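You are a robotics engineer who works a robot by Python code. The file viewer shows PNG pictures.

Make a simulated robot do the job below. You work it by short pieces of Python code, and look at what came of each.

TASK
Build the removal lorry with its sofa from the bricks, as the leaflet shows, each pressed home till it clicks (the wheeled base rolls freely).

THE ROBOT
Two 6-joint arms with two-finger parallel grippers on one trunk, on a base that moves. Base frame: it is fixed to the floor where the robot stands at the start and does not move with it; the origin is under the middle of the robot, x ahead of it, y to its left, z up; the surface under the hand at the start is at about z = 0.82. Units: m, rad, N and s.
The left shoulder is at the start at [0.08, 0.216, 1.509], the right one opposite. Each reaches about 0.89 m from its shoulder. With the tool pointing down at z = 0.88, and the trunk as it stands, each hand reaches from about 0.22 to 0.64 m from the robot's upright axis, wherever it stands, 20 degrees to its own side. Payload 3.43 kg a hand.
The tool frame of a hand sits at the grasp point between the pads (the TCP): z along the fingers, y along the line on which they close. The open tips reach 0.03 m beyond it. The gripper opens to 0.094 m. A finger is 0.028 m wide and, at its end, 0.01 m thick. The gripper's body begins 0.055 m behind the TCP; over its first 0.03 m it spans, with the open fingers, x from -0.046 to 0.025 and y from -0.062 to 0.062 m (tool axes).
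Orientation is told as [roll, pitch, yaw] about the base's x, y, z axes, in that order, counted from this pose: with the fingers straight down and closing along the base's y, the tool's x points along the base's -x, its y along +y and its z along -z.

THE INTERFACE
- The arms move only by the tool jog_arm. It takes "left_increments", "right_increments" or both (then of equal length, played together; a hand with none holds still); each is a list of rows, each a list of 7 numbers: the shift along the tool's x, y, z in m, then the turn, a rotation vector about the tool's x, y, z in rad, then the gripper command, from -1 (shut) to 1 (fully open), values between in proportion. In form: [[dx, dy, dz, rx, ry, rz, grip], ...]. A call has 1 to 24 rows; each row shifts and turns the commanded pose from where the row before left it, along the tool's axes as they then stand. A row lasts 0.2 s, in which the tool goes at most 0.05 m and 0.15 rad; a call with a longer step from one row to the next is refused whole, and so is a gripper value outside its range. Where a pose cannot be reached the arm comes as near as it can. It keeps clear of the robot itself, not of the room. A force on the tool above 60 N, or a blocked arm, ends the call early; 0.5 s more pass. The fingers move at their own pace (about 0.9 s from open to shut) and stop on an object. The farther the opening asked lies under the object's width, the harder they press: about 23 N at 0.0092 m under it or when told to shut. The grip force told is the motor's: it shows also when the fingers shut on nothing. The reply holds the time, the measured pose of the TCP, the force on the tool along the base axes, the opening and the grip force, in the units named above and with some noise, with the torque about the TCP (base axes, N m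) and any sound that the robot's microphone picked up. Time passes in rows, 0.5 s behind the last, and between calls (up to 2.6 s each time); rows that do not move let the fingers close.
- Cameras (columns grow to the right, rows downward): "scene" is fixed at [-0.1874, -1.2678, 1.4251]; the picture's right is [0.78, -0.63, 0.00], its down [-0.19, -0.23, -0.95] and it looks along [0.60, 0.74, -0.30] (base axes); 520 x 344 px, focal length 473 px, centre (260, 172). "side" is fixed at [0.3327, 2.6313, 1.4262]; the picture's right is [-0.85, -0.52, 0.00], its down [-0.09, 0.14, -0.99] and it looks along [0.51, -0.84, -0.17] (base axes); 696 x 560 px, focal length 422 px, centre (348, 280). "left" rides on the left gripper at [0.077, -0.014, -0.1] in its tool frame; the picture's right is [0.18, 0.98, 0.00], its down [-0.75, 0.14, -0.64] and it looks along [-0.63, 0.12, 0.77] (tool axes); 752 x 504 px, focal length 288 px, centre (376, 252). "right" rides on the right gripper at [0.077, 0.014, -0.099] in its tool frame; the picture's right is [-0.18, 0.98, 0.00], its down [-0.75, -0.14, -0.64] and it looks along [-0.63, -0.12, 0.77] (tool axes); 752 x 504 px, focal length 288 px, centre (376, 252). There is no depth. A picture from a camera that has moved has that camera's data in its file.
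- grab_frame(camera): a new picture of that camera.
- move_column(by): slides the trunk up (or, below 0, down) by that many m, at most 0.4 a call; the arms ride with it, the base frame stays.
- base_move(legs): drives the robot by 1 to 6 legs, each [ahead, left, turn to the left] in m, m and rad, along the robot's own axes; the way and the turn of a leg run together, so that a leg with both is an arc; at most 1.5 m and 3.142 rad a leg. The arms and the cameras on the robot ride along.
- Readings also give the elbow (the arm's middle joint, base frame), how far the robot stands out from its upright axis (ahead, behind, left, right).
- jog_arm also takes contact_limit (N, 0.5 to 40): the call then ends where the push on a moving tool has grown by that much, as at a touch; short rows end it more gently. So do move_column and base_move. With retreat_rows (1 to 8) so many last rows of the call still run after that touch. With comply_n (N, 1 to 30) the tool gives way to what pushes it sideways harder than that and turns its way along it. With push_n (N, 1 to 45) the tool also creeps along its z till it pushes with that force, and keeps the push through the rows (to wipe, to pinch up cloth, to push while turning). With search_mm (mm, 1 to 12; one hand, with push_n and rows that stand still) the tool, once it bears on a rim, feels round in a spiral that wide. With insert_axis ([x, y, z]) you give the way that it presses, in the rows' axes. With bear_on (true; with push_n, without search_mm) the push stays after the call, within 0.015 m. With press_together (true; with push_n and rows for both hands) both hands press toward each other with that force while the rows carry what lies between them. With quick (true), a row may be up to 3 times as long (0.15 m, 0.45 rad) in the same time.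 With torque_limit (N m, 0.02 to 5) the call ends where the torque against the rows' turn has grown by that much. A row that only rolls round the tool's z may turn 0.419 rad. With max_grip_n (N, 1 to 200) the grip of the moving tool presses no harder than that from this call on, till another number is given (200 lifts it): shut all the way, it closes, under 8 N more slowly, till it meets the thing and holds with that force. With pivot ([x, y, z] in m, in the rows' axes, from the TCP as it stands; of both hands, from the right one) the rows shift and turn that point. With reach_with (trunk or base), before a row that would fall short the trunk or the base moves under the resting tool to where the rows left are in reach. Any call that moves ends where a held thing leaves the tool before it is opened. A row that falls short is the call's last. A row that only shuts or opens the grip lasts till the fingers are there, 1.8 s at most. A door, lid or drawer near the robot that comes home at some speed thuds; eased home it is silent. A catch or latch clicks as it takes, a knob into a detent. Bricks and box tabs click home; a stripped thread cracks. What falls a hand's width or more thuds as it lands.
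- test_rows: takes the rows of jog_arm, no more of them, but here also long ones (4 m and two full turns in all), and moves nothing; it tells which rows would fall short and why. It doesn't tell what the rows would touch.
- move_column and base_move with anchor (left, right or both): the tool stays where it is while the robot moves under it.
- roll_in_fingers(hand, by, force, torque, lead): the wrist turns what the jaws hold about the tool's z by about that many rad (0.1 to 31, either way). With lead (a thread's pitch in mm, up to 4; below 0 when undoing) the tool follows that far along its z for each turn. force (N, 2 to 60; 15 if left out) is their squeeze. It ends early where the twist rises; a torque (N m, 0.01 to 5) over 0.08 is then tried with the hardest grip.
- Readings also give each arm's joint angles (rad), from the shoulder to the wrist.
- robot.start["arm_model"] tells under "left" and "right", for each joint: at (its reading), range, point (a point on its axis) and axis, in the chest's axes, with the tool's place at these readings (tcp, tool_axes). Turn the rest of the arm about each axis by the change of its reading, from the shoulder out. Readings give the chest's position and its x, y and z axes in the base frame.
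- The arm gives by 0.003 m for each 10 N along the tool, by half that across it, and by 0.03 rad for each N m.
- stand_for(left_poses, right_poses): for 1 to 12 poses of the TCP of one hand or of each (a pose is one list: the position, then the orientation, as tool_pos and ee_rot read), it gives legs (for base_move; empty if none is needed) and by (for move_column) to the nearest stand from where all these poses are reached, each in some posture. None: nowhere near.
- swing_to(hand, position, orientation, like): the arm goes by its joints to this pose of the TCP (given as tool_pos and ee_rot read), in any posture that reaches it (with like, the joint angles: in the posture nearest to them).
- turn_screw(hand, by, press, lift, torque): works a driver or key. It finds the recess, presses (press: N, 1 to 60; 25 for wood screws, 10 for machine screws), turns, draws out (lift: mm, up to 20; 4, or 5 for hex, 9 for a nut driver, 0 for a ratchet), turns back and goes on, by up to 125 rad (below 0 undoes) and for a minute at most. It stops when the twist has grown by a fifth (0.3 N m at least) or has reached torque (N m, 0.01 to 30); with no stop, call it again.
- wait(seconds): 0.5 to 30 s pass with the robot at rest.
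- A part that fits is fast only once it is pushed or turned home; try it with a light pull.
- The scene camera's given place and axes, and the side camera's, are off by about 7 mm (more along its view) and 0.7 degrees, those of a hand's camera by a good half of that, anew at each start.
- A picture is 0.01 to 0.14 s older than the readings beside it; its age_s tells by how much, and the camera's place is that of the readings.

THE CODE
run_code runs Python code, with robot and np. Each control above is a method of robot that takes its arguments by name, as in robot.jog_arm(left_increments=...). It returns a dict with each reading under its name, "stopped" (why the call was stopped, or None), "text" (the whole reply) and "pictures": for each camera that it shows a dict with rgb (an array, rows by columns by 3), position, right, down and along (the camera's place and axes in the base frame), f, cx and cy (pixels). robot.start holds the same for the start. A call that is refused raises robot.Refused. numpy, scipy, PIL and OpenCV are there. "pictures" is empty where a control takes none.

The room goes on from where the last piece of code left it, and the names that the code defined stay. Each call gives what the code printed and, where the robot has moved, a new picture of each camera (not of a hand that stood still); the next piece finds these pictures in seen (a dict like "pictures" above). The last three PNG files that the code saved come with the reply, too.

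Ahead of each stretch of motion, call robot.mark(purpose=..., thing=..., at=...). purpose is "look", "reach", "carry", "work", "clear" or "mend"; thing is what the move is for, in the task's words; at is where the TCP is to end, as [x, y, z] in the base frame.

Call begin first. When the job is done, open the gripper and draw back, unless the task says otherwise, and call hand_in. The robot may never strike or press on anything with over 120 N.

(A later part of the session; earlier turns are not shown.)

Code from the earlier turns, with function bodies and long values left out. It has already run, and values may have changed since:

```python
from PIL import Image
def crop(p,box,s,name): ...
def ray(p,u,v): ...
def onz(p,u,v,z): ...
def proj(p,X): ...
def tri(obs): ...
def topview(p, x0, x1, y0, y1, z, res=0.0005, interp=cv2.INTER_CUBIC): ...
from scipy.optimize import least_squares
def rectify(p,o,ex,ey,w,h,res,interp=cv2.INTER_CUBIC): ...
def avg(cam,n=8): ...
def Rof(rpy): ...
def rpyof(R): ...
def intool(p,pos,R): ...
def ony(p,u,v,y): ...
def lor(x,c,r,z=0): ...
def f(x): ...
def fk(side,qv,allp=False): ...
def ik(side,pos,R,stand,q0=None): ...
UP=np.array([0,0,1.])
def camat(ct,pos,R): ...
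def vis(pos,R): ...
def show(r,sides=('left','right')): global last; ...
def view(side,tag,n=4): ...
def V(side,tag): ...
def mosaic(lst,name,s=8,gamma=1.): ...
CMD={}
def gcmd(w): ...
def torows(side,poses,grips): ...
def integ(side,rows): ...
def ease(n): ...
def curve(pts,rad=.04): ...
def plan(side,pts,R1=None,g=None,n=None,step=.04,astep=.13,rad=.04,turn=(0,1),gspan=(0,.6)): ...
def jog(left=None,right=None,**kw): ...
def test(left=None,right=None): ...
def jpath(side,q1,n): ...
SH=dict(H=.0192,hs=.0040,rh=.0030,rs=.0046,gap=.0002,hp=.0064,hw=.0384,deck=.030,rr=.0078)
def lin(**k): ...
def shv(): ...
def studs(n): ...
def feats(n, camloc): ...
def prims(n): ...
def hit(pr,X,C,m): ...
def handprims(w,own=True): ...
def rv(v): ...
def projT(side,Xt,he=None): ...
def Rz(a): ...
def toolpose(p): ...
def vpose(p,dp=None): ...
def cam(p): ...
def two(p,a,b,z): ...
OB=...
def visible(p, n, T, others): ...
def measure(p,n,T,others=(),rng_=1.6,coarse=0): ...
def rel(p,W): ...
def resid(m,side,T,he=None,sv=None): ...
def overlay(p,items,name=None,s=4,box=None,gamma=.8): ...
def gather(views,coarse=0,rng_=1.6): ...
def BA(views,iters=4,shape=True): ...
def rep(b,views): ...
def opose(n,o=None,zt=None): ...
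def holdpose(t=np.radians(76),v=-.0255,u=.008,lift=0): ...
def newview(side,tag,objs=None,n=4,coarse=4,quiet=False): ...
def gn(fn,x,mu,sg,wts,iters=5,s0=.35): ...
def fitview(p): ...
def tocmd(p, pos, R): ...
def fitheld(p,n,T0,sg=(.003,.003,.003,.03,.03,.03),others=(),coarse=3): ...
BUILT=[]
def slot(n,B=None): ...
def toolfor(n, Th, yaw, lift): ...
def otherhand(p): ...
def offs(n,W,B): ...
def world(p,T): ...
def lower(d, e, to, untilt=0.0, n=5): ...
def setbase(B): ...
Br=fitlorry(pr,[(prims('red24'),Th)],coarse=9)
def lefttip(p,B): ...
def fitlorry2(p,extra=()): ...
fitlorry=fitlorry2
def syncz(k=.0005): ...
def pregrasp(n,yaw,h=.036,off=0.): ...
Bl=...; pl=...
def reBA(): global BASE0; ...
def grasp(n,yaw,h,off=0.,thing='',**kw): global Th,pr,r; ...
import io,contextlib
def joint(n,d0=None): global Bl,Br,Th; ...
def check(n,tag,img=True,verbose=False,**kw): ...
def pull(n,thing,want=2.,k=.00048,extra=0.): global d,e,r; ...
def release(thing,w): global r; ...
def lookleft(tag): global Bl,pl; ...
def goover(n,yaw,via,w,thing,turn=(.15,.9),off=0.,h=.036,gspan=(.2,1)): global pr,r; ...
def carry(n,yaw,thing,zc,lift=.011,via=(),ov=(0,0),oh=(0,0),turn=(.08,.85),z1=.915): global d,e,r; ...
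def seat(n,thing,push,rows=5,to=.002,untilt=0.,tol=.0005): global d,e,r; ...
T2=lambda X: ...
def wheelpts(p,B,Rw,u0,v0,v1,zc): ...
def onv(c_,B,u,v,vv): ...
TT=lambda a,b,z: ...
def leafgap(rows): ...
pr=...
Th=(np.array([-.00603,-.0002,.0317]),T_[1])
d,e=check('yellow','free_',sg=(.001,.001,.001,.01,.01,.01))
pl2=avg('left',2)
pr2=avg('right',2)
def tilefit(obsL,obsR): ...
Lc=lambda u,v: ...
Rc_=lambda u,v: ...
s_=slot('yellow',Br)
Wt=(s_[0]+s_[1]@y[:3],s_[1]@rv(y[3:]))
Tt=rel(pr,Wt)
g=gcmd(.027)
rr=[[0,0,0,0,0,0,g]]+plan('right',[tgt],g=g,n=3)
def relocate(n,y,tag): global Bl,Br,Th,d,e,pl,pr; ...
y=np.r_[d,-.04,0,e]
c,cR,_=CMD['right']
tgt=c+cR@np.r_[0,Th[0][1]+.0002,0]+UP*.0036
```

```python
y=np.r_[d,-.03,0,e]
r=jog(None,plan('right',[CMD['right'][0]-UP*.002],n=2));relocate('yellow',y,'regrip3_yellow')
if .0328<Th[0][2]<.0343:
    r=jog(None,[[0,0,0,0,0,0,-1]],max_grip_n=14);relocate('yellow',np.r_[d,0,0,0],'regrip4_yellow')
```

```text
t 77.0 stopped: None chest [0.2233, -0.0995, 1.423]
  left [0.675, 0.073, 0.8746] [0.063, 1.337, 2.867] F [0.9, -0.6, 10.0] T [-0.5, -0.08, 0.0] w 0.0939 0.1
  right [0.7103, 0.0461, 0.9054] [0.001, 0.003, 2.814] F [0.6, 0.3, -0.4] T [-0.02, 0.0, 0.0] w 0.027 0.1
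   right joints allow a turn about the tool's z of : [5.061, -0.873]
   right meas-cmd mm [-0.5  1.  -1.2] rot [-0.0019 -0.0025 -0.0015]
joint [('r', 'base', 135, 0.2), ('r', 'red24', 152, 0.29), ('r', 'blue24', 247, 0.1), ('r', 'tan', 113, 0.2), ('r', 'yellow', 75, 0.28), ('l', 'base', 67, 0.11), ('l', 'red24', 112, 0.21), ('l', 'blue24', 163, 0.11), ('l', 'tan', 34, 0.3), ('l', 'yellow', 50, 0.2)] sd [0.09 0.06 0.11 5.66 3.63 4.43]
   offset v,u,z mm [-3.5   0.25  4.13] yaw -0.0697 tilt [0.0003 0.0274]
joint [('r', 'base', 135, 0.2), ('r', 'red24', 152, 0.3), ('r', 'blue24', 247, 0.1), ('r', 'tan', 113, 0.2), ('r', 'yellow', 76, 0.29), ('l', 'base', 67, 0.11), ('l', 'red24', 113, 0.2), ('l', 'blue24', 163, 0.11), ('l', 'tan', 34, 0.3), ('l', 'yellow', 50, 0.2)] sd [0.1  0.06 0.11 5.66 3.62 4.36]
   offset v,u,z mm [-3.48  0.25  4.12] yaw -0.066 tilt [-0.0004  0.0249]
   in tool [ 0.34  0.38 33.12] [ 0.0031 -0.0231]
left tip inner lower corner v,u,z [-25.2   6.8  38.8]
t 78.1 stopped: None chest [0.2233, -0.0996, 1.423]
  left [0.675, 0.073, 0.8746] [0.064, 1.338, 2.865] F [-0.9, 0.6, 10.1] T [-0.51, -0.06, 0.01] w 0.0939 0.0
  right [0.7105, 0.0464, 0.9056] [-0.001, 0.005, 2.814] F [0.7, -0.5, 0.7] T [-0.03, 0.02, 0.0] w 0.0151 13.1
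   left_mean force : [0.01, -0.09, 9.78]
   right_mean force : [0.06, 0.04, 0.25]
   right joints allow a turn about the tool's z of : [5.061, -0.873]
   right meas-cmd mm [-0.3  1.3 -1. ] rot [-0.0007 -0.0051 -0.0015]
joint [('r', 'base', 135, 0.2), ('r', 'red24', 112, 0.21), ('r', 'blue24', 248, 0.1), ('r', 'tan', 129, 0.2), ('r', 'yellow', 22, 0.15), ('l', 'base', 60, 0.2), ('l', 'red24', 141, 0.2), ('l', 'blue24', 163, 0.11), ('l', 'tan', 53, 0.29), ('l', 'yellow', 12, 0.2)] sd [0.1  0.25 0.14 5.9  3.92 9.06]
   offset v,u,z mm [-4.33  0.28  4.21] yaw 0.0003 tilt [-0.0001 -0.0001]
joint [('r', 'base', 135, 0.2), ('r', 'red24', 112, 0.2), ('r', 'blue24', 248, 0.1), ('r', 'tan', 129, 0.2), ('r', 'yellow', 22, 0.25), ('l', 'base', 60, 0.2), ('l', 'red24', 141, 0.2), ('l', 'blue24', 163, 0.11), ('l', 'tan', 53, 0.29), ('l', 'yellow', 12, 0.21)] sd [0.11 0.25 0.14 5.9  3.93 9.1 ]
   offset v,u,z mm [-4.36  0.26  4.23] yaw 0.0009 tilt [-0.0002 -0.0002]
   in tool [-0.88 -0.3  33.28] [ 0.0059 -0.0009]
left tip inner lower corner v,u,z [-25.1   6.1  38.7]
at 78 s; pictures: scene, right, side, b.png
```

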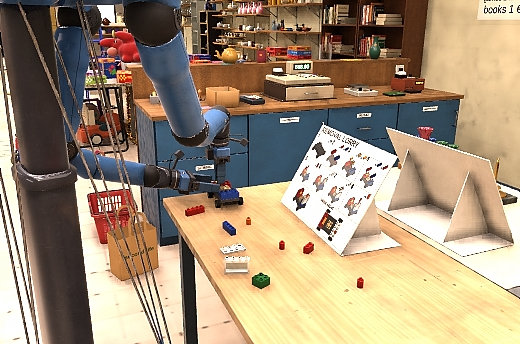

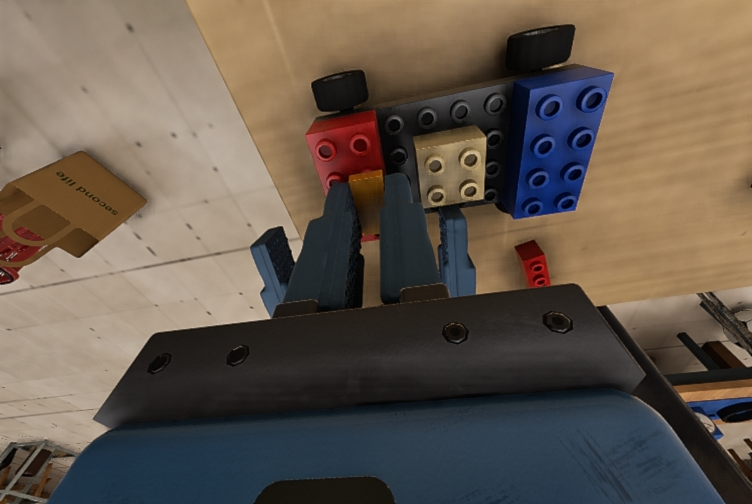

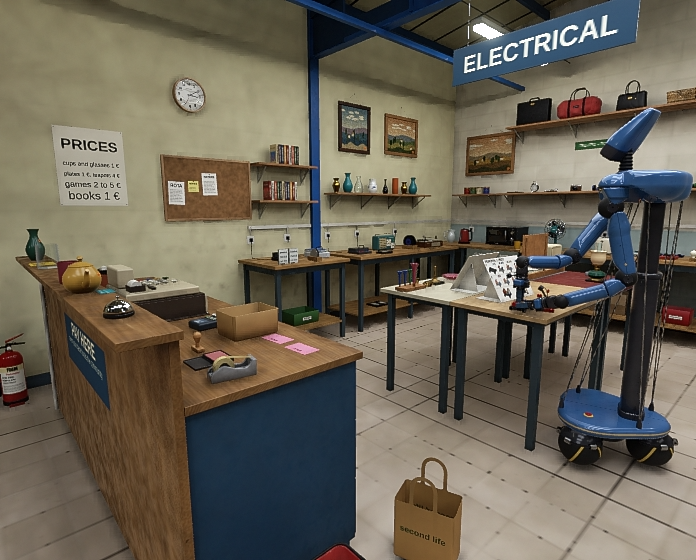

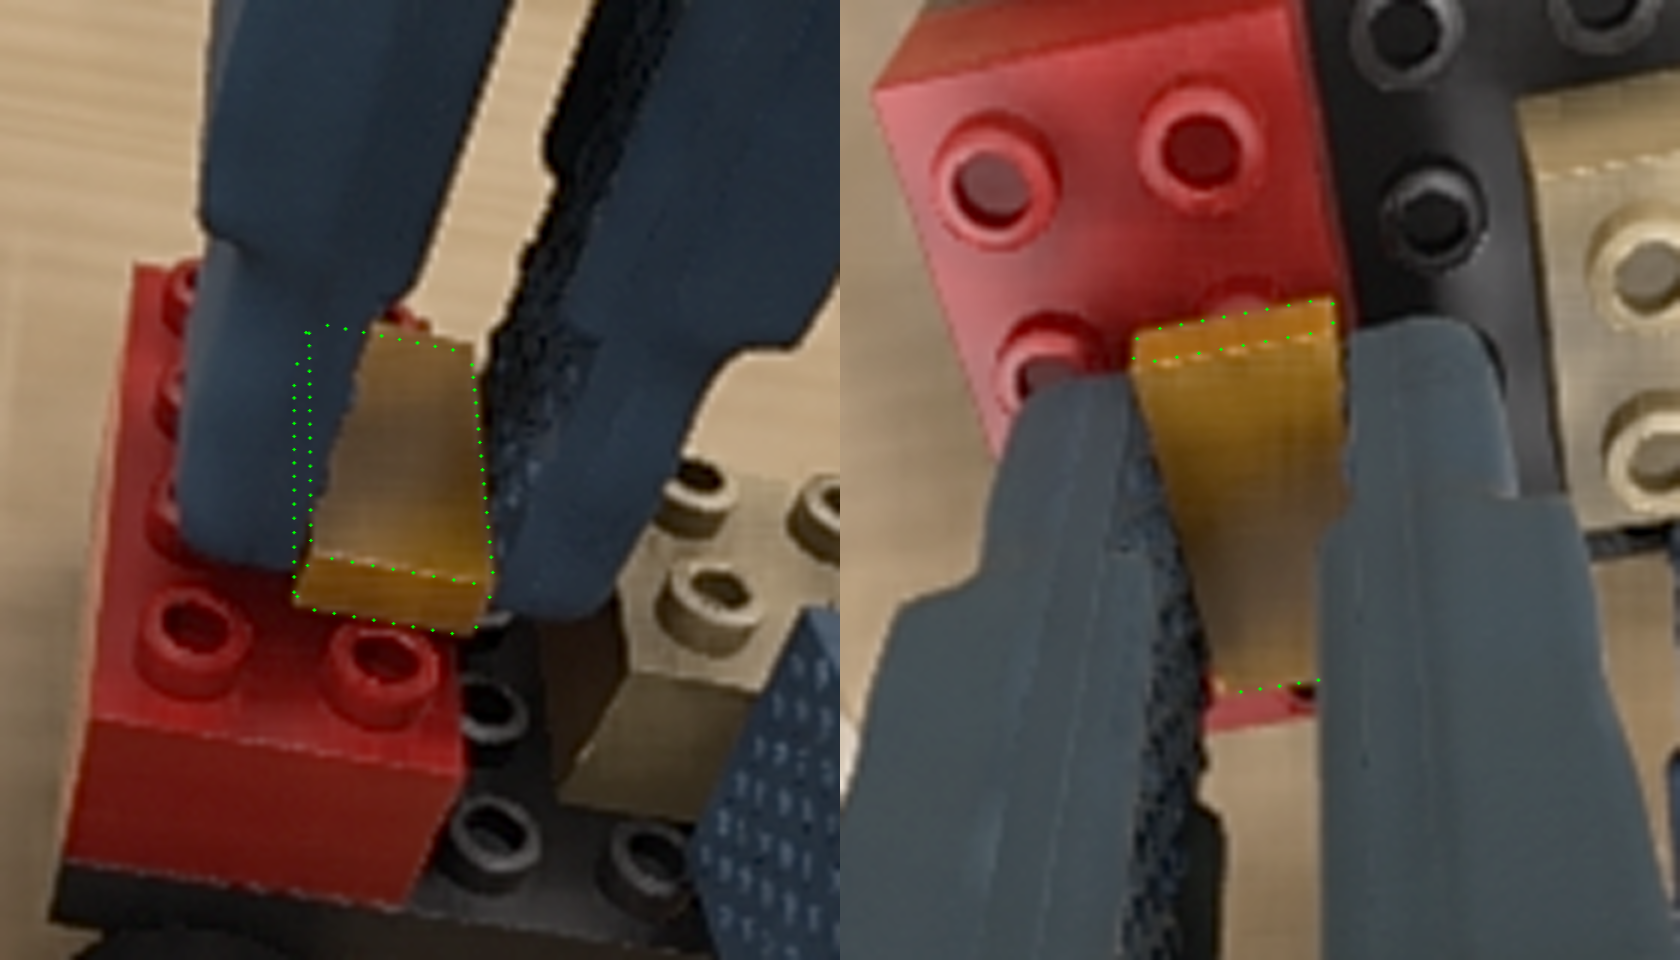

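```python
c=CMD['right'][0];tg=c-Br[1]@[d[0],d[1]-.0001,0]
r=jog(None,plan('right',[c+UP*.003,tg+UP*.003,tg+UP*.0005],n=5,rad=.0015));relocate('yellow',np.array([0,0,.0046,0,0,0]),'re5_yellow')
if np.hypot(*d[:2])<.0006:
    rr=plan('right',[CMD['right'][0]-Br[1]@[d[0],d[1]-.0001,d[2]+.0005]],n=5)
    robot.mark(purpose='work',thing='press the yellow tile onto its studs',at=list(map(float,CMD['right'][0]-UP*.003)))
    r=jog(None,rr,contact_limit=10);relocate('yellow',np.array([0,0,.0026,0,0,0]),'re6_yellow')
```

```text
t 79.3 stopped: None chest [0.2233, -0.0995, 1.423]
  left [0.675, 0.073, 0.8746] [0.065, 1.339, 2.866] F [-0.2, 0.7, 10.2] T [-0.53, -0.1, 0.01] w 0.0939 0.0
  right [0.7146, 0.0445, 0.9072] [-0.001, 0.005, 2.814] F [0.1, 0.7, -1.0] T [0.0, 0.01, -0.01] w 0.015 13.7
   right joints allow a turn about the tool's z of : [5.061, -0.873]
   right meas-cmd mm [-0.3  0.9  0.1] rot [-0.0007 -0.0051 -0.0015]
joint [('r', 'base', 160, 0.2), ('r', 'red24', 105, 0.3), ('r', 'blue24', 240, 0.2), ('r', 'tan', 125, 0.2), ('r', 'yellow', 20, 0.16), ('l', 'base', 65, 0.19), ('l', 'red24', 146, 0.21), ('l', 'blue24', 163, 0.1), ('l', 'tan', 65, 0.29), ('l', 'yellow', 15, 0.1)] sd [0.11 0.25 0.13 5.87 3.94 9.08]
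   offset v,u,z mm [-0.06  0.25  5.  ] yaw -0.0003 tilt [-0.0002 -0.0003]
joint [('r', 'base', 161, 0.2), ('r', 'red24', 105, 0.3), ('r', 'blue24', 240, 0.2), ('r', 'tan', 125, 0.2), ('r', 'yellow', 18, 0.2), ('l', 'base', 65, 0.19), ('l', 'red24', 148, 0.21), ('l', 'blue24', 163, 0.1), ('l', 'tan', 65, 0.29), ('l', 'yellow', 15, 0.11)] sd [0.11 0.25 0.13 5.88 3.96 9.21]
   offset v,u,z mm [-0.05  0.25  4.99] yaw -0.0003 tilt [-0.0004 -0.0006]
   in tool [-0.88 -0.31 33.33] [ 0.0047 -0.0007]
left tip inner lower corner v,u,z [-25.1   6.2  38.7]
t 80.5 stopped: None chest [0.223, -0.1011, 1.4239]
  left [0.6746, 0.0734, 0.8748] [0.056, 1.339, 2.859] F [-0.6, 0.1, 9.8] T [-0.47, -0.09, -0.01] w 0.0939 0.1
  right [0.7164, 0.0449, 0.9057] [-0.001, 0.004, 2.814] F [-1.4, 0.9, 8.4] T [0.05, 0.08, 0.03] w 0.015 13.3
   right joints allow a turn about the tool's z of : [5.061, -0.873]
   right meas-cmd mm [1.5 1.5 4. ] rot [-0.0003 -0.0041 -0.0015]
joint [('r', 'base', 161, 0.2), ('r', 'red24', 109, 0.3), ('r', 'blue24', 242, 0.1), ('r', 'tan', 124, 0.2), ('r', 'yellow', 22, 0.12), ('l', 'base', 66, 0.2), ('l', 'red24', 112, 0.2), ('l', 'blue24', 161, 0.1), ('l', 'tan', 67, 0.3), ('l', 'yellow', 18, 0.2)] sd [0.1  0.18 0.13 5.88 3.91 7.26]
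   offset v,u,z mm [-0.26  0.12  2.47] yaw 0.0007 tilt [-0.0002 -0.0005]
joint [('r', 'base', 161, 0.2), ('r', 'red24', 109, 0.3), ('r', 'blue24', 242, 0.1), ('r', 'tan', 124, 0.2), ('r', 'yellow', 22, 0.11), ('l', 'base', 66, 0.2), ('l', 'red24', 113, 0.2), ('l', 'blue24', 161, 0.1), ('l', 'tan', 67, 0.3), ('l', 'yellow', 18, 0.2)] sd [0.1  0.17 0.13 5.88 3.91 7.18]
   offset v,u,z mm [-0.26  0.12  2.47] yaw 0.001 tilt [-0.0003 -0.001 ]
   in tool [-0.82 -0.25 33.19] [ 0.0044 -0.003 ]
left tip inner lower corner v,u,z [-25.7   4.9  38.7]
at 81 s; pictures: scene, right, side, b.png
```

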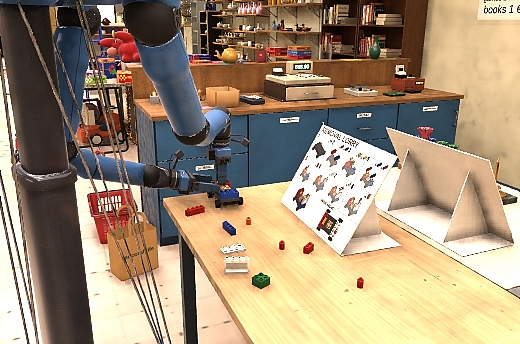

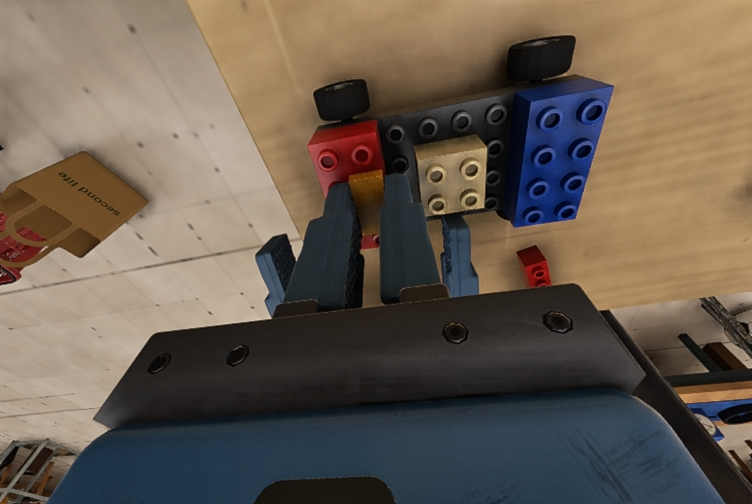

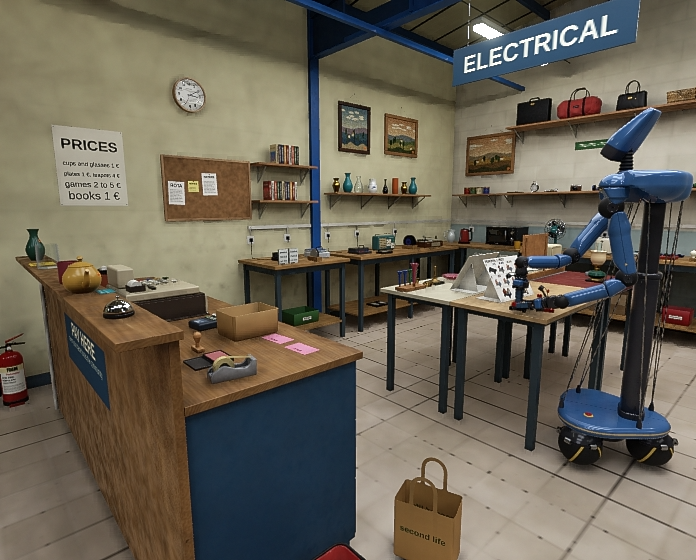

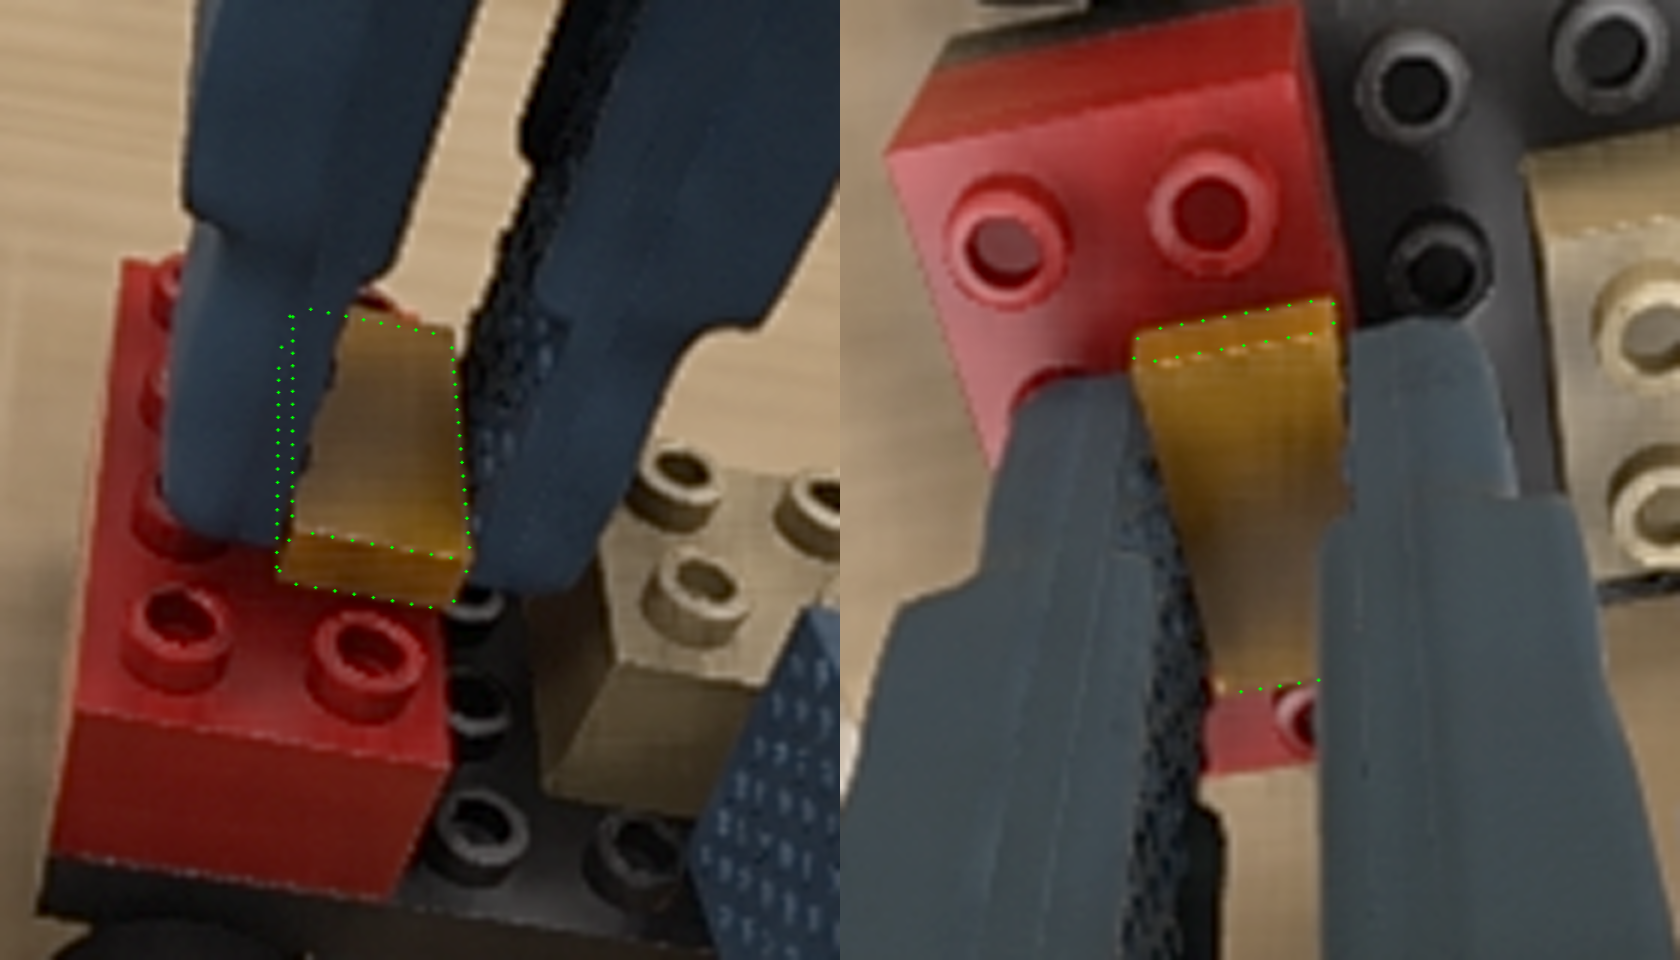

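```python
r=jog(None,[[0,0,-.0028,0,0,0,-1],[0,0,-.002,0,0,0,-1],[0,0,0,0,0,0,-1],[0,0,0,0,0,0,-1]]);relocate('yellow',np.array([0,0,.0027,0,0,0]),'re7_yellow')
```

```text
t 81.4 stopped: None chest [0.2241, -0.1008, 1.4234]
  left [0.6742, 0.0729, 0.8762] [0.062, 1.337, 2.869] F [0.2, 0.2, 8.8] T [-0.52, -0.07, -0.03] w 0.0939 0.1
  right [0.7144, 0.0446, 0.9047] [0.002, 0.004, 2.813] F [-2.0, 1.0, -1.7] T [0.03, 0.06, 0.0] w 0.015 13.5
   left_mean force : [-0.02, -0.01, 9.52]
   right_mean force : [-1.59, 0.5, -1.64]
   right joints allow a turn about the tool's z of : [5.061, -0.873]
   right meas-cmd mm [-0.5  1.2 -1.8] rot [-0.0032 -0.0031 -0.0025]
joint [('r', 'base', 161, 0.2), ('r', 'red24', 110, 0.3), ('r', 'blue24', 249, 0.1), ('r', 'tan', 124, 0.2), ('r', 'yellow', 22, 0.11), ('l', 'base', 61, 0.2), ('l', 'red24', 123, 0.2), ('l', 'blue24', 162, 0.11), ('l', 'tan', 59, 0.3), ('l', 'yellow', 14, 0.19)] sd [0.1  0.25 0.13 5.89 3.91 9.03]
   offset v,u,z mm [-0.21  0.15  2.6 ] yaw -0.0002 tilt [-0.0003 -0.0002]
joint [('r', 'base', 161, 0.2), ('r', 'red24', 110, 0.3), ('r', 'blue24', 249, 0.1), ('r', 'tan', 124, 0.2), ('r', 'yellow', 22, 0.11), ('l', 'base', 61, 0.2), ('l', 'red24', 125, 0.21), ('l', 'blue24', 162, 0.11), ('l', 'tan', 59, 0.29), ('l', 'yellow', 14, 0.19)] sd [0.1  0.25 0.13 5.89 3.91 9.03]
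   offset v,u,z mm [-0.21  0.17  2.6 ] yaw -0.0005 tilt [-0.0005 -0.0003]
   in tool [-0.8  -0.31 33.17] [0.0031 0.0011]
left tip inner lower corner v,u,z [-25.1   6.6  38.6]
at 82 s; pictures: scene, side, b.png
```

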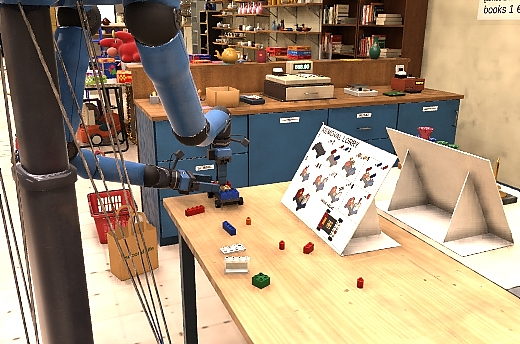

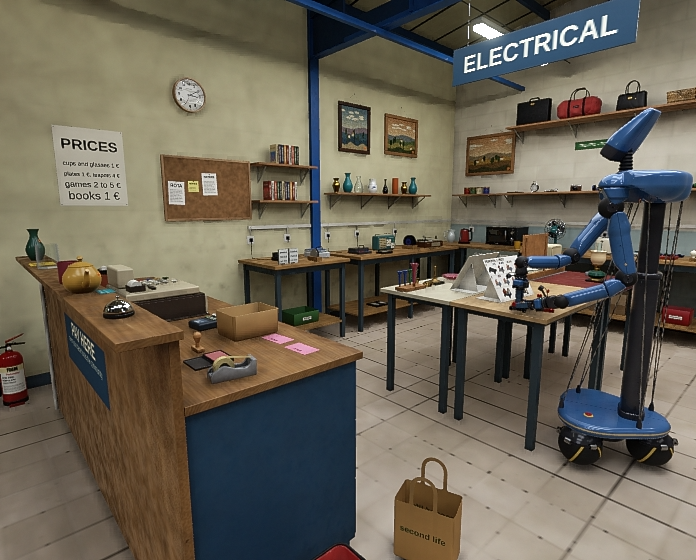

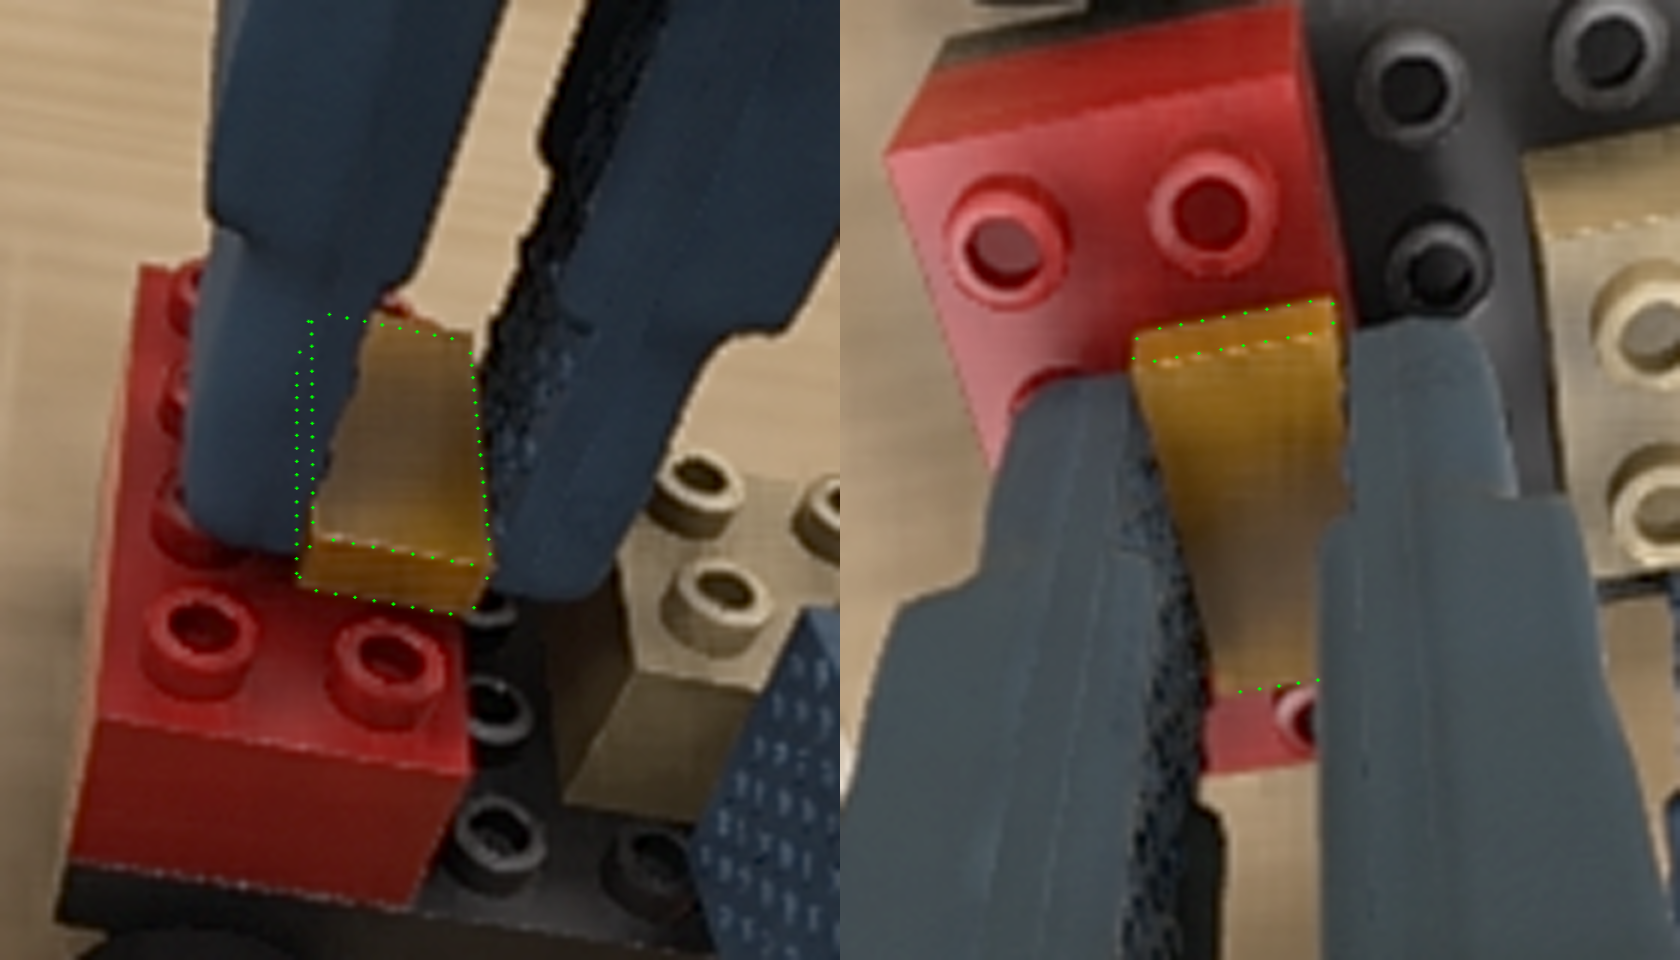

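```python
g=gcmd(.020)
robot.mark(purpose='work',thing='press the yellow tile home with the shut fingertips',at=[.7146,.0446,.907])
r=jog(None,[[0,0,0,0,0,0,g],[0,0,-.004,0,0,0,g],[0,0,-.004,0,0,0,g]],max_grip_n=200);relocate('yellow',np.array([0,0,.0026,0,0,0]),'re8_yellow')
if np.hypot(*d[:2])<.0006 and d[2]<.0032 and Th[0][2]>.0395:
    c,cR,_=CMD['right'];dz=Th[0][2]-SH['hp']-.0319
    r=jog(None,[[0,0,0,0,0,0,-1],[float(Th[0][0]),float(Th[0][1]+.0002),float(dz),0,0,0,-1]])
    r=jog(None,[[0,0,0,0,0,0,-1]]*5,push_n=14);relocate('yellow',np.array([0,0,.0003,0,0,0]),'re9_yellow')
```

```text
t 82.7 stopped: None chest [0.2242, -0.1011, 1.4235]
  left [0.6742, 0.0727, 0.8762] [0.063, 1.338, 2.865] F [-0.6, -0.8, 10.8] T [-0.52, -0.04, -0.05] w 0.0939 0.0
  right [0.7153, 0.0444, 0.9154] [0.0, 0.006, 2.813] F [0.5, 0.2, 0.4] T [-0.03, 0.01, 0.01] w 0.0203 0.0
   right joints allow a turn about the tool's z of : [5.061, -0.873]
   right meas-cmd mm [0.4 1.  0.9] rot [-0.0019 -0.0057 -0.0025]
joint [('r', 'base', 136, 0.1), ('r', 'red24', 117, 0.29), ('r', 'blue24', 249, 0.11), ('r', 'tan', 113, 0.2), ('r', 'yellow', 56, 0.28), ('l', 'base', 70, 0.19), ('l', 'red24', 150, 0.2), ('l', 'blue24', 160, 0.11), ('l', 'tan', 78, 0.2), ('l', 'yellow', 45, 0.19)] sd [0.1  0.07 0.12 5.76 3.83 5.09]
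   offset v,u,z mm [-0.22  0.13  3.7 ] yaw 0.0008 tilt [-0.0007 -0.0004]
joint [('r', 'base', 136, 0.1), ('r', 'red24', 117, 0.3), ('r', 'blue24', 249, 0.1), ('r', 'tan', 113, 0.2), ('r', 'yellow', 56, 0.22), ('l', 'base', 70, 0.19), ('l', 'red24', 151, 0.2), ('l', 'blue24', 160, 0.11), ('l', 'tan', 78, 0.2), ('l', 'yellow', 45, 0.19)] sd [0.1  0.07 0.12 5.76 3.83 5.1 ]
   offset v,u,z mm [-0.21  0.12  3.71] yaw 0.0008 tilt [-0.0014 -0.0008]
   in tool [-1.62 -0.74 40.53] [ 0.0039 -0.0004]
left tip inner lower corner v,u,z [-25.    6.   38.7]
at 83 s; pictures: scene, right, side, b.png
```

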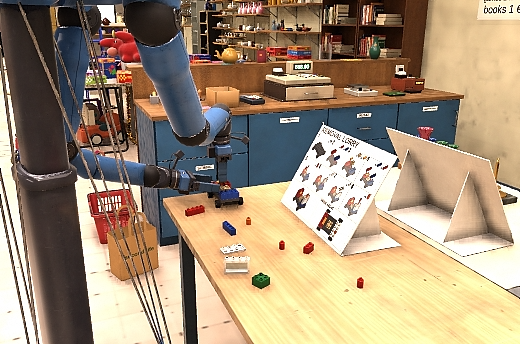

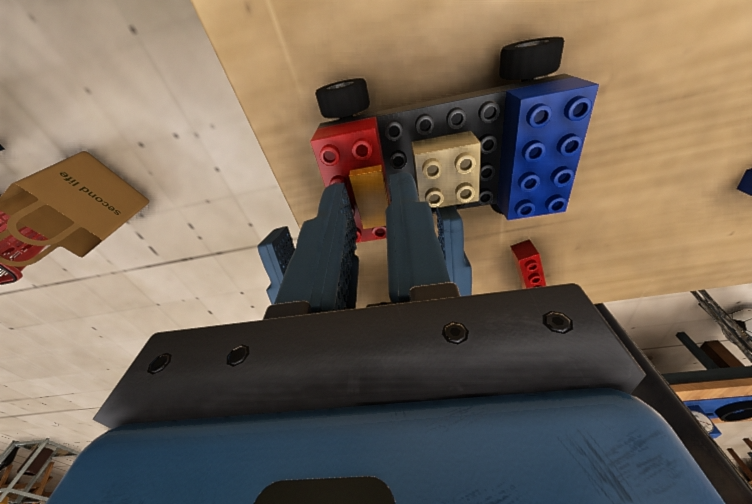

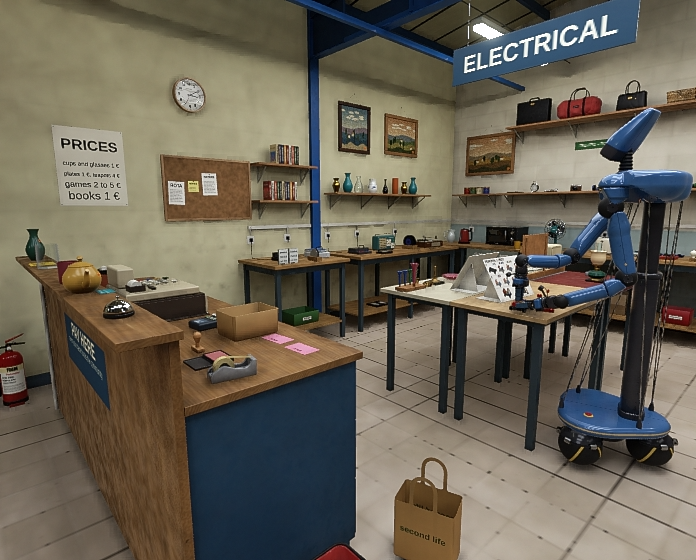

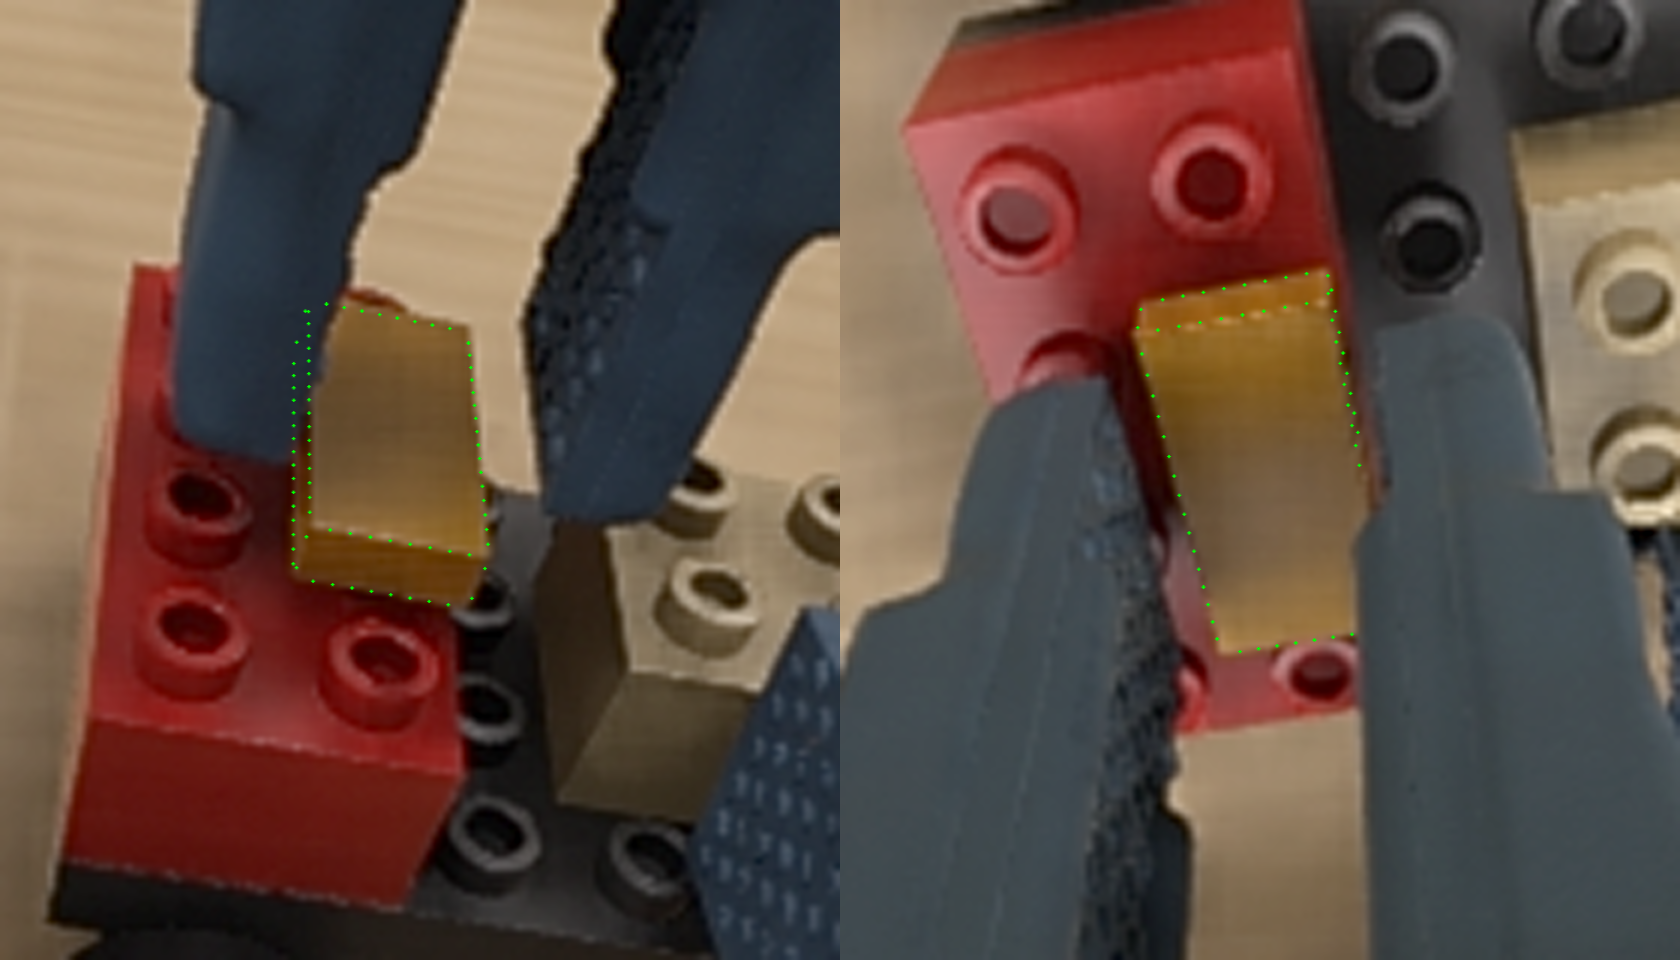

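```python
dz=Th[0][2]-SH['hp']-.0319
r=jog(None,[[0,0,0,0,0,0,-1],[float(Th[0][0]),float(Th[0][1]+.0002),.0005,0,0,0,-1],[0,0,float(dz-.0005),0,0,0,-1]])
r=jog(None,[[0,0,0,0,0,0,-1]]*5,push_n=14)
try: relocate('yellow',np.array([0,0,.0003,0,0,0]),'re9_yellow')
except Exception as ex_: print(ex_)
```

```text
t 84.0 stopped: None chest [0.2242, -0.101, 1.4235]
  left [0.6743, 0.0727, 0.8762] [0.064, 1.338, 2.865] F [-0.3, 0.6, 10.3] T [-0.51, -0.09, -0.01] w 0.0939 0.1
  right [0.7145, 0.0459, 0.911] [0.0, 0.006, 2.813] F [0.3, 0.7, 0.6] T [-0.04, -0.01, -0.01] w 0.0001 17.3
   right joints allow a turn about the tool's z of : [5.061, -0.873]
   right meas-cmd mm [ 1.   1.4 -0.6] rot [-0.0019 -0.0057 -0.0025]
t 85.2 stopped: None chest [0.2232, -0.1011, 1.4225]
  left [0.6747, 0.0724, 0.8744] [0.05, 1.337, 2.851] F [0.2, 0.2, 6.8] T [-0.41, -0.05, 0.02] w 0.0939 0.0
  right [0.7144, 0.0477, 0.9071] [-0.004, 0.007, 2.813] F [-1.7, -0.1, 13.9] T [0.03, 0.12, 0.0] w 0.0001 17.6
   left_mean force : [0.24, -0.16, 7.78]
   right_mean force : [-0.59, 0.26, 9.36]
   right joints allow a turn about the tool's z of : [5.061, -0.873]
   heard : click
   right meas-cmd mm [ 0.9  3.2 -4.5] rot [ 0.0015 -0.0079 -0.0024]
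joint [('r', 'base', 141, 0.2), ('r', 'red24', 103, 0.3), ('r', 'blue24', 244, 0.1), ('r', 'tan', 148, 0.2), ('r', 'yellow', 24, 0.11), ('l', 'base', 70, 0.11), ('l', 'red24', 158, 0.28), ('l', 'blue24', 158, 0.19), ('l', 'tan', 100, 0.2)] sd [0.62 0.26 1.5  5.95 3.97 9.15]
   offset v,u,z mm [ 0.22 -0.03  0.36] yaw -0.0004 tilt [0.0001 0.    ]
joint [('r', 'base', 141, 0.2), ('r', 'red24', 103, 0.3), ('r', 'blue24', 244, 0.1), ('r', 'tan', 149, 0.2), ('r', 'yellow', 24, 0.12), ('l', 'base', 70, 0.11), ('l', 'red24', 159, 0.27), ('l', 'blue24', 159, 0.2), ('l', 'tan', 100, 0.2)] sd [0.62 0.27 1.51 5.95 3.97 9.16]
   offset v,u,z mm [ 0.28 -0.04  0.51] yaw -0.0009 tilt [0.0002 0.    ]
   in tool [ 0.49 -0.07 37.26] [ 0.0067 -0.0069]
left tip inner lower corner v,u,z [-26.1   3.3  38. ]
at 85 s; pictures: scene, right, side, b.png
```

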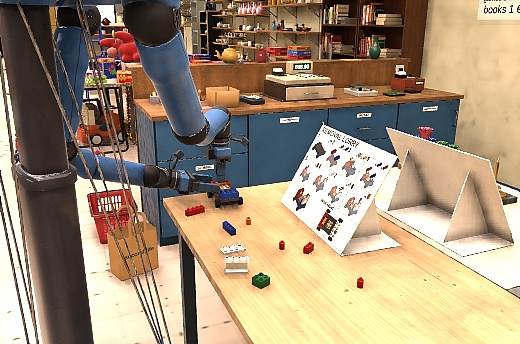

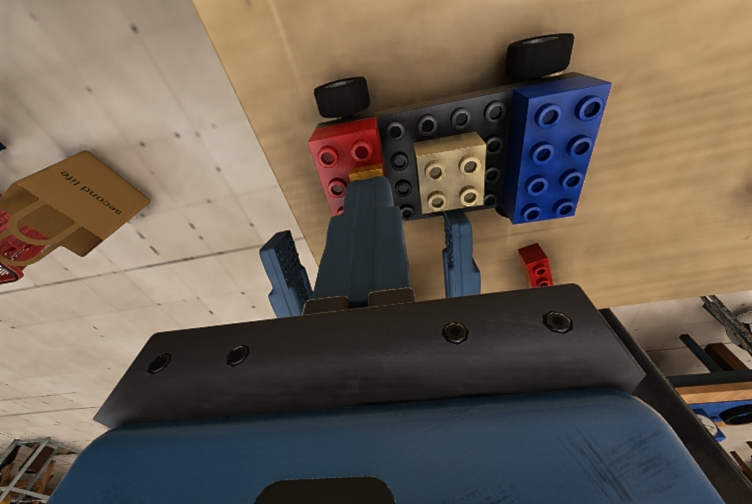

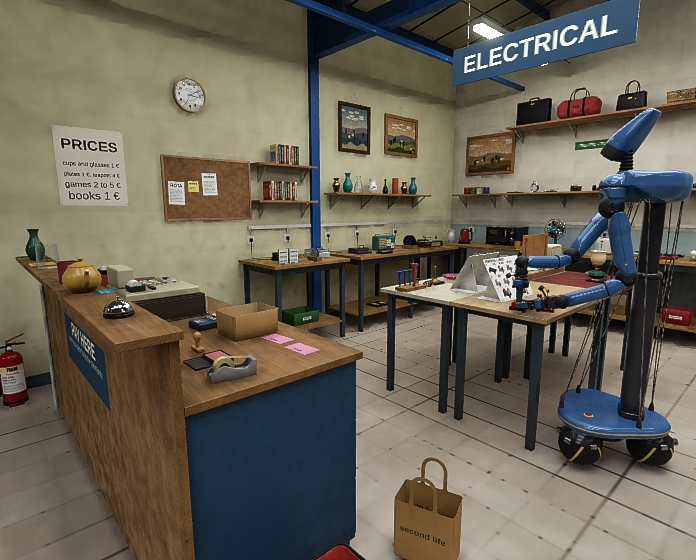

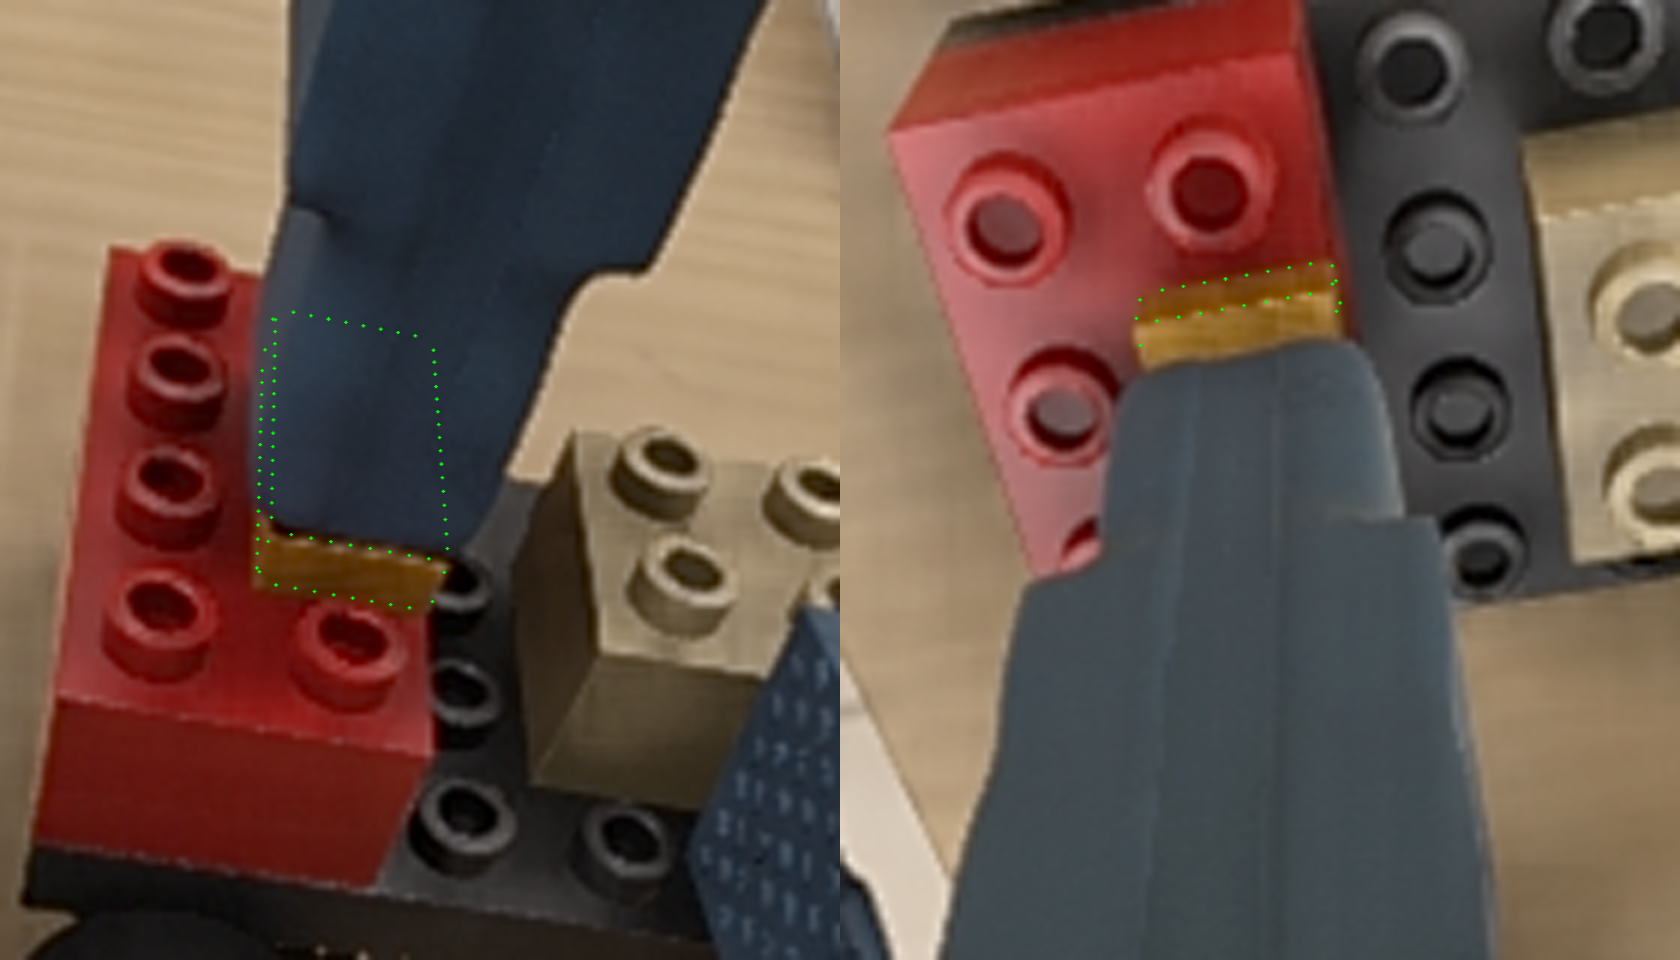

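```python
BUILT.append('yellow');syncz();c0=CMD['right'][0]
goover('blue14',OB['blue14'][2]+np.pi/2,[[c0[0],c0[1],.955],[c0[0]-.02,c0[1]-.075,.955]],.078,'blue 1x4 brick',gspan=(.35,1));lookleft('after_yellow')
def residuals(p,B):
    for n in BUILT:
        with contextlib.redirect_stdout(io.StringIO()) as f_:
            try: T=fitheld(p,n,rel(p,slot(n,B)),(.001,.001,.001,.004,.004,.004),[p['oh']]+[(prims(a),rel(p,slot(a,B))) for a in BUILT if a!=n],coarse=0)
            except Exception: T=None
        if T is not None: print(n,end='');offs(n,world(p,T),B)
residuals(pl,Bl)
```

```text
rows 11
t 87.8 stopped: None chest [0.2251, -0.1006, 1.424]
  left [0.675, 0.0726, 0.8742] [0.065, 1.335, 2.866] F [-0.8, 0.0, 7.7] T [-0.5, -0.01, -0.08] w 0.0939 0.0
  right [0.5706, -0.2014, 0.8842] [0.001, -0.002, 2.945] F [-0.1, -0.2, -0.4] T [0.01, 0.02, -0.03] w 0.0772 0.2
   right joints allow a turn about the tool's z of : [5.411, -0.349]
   right meas-cmd mm [0.7 1.5 0.9] rot [-0.0006  0.0022  0.0005]
right pre_blue14 [ 1.9  0.2  0.7  0.8 -1.  -0.8] {'orange': (52, 0.19), 'blue14': (174, 0.19), 'red14': (119, 0.1), 'win': (22, 0.2), 'plate': (151, 0.22)}
left lorry shift [ 3.24 -0.29 -1.22  0.84  0.27  0.1 ] sd [0.08 0.07 0.08 0.97 1.11 1.08] {'base': (80, 0.11), 'red24': (174, 0.2), 'blue24': (164, 0.12), 'tan': (105, 0.2), 'yellow': (58, 0.19)}
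left tip inner lower corner v,u,z [-26.1   3.3  37.9]
red24   offset v,u,z mm [-0.38 -0.01  0.25] yaw -0.0001 tilt [0.0021 0.0025]
blue24   offset v,u,z mm [ 0.33 -0.33 -0.31] yaw 0.0006 tilt [-0.0001 -0.0002]
tan   offset v,u,z mm [0.03 0.05 0.13] yaw -0.0004 tilt [0.0004 0.0001]
yellow   offset v,u,z mm [-0.34  0.08  0.37] yaw -0.0 tilt [-0.0005  0.0003]
at 88 s; pictures: scene, right, side, c.png, b.png
```

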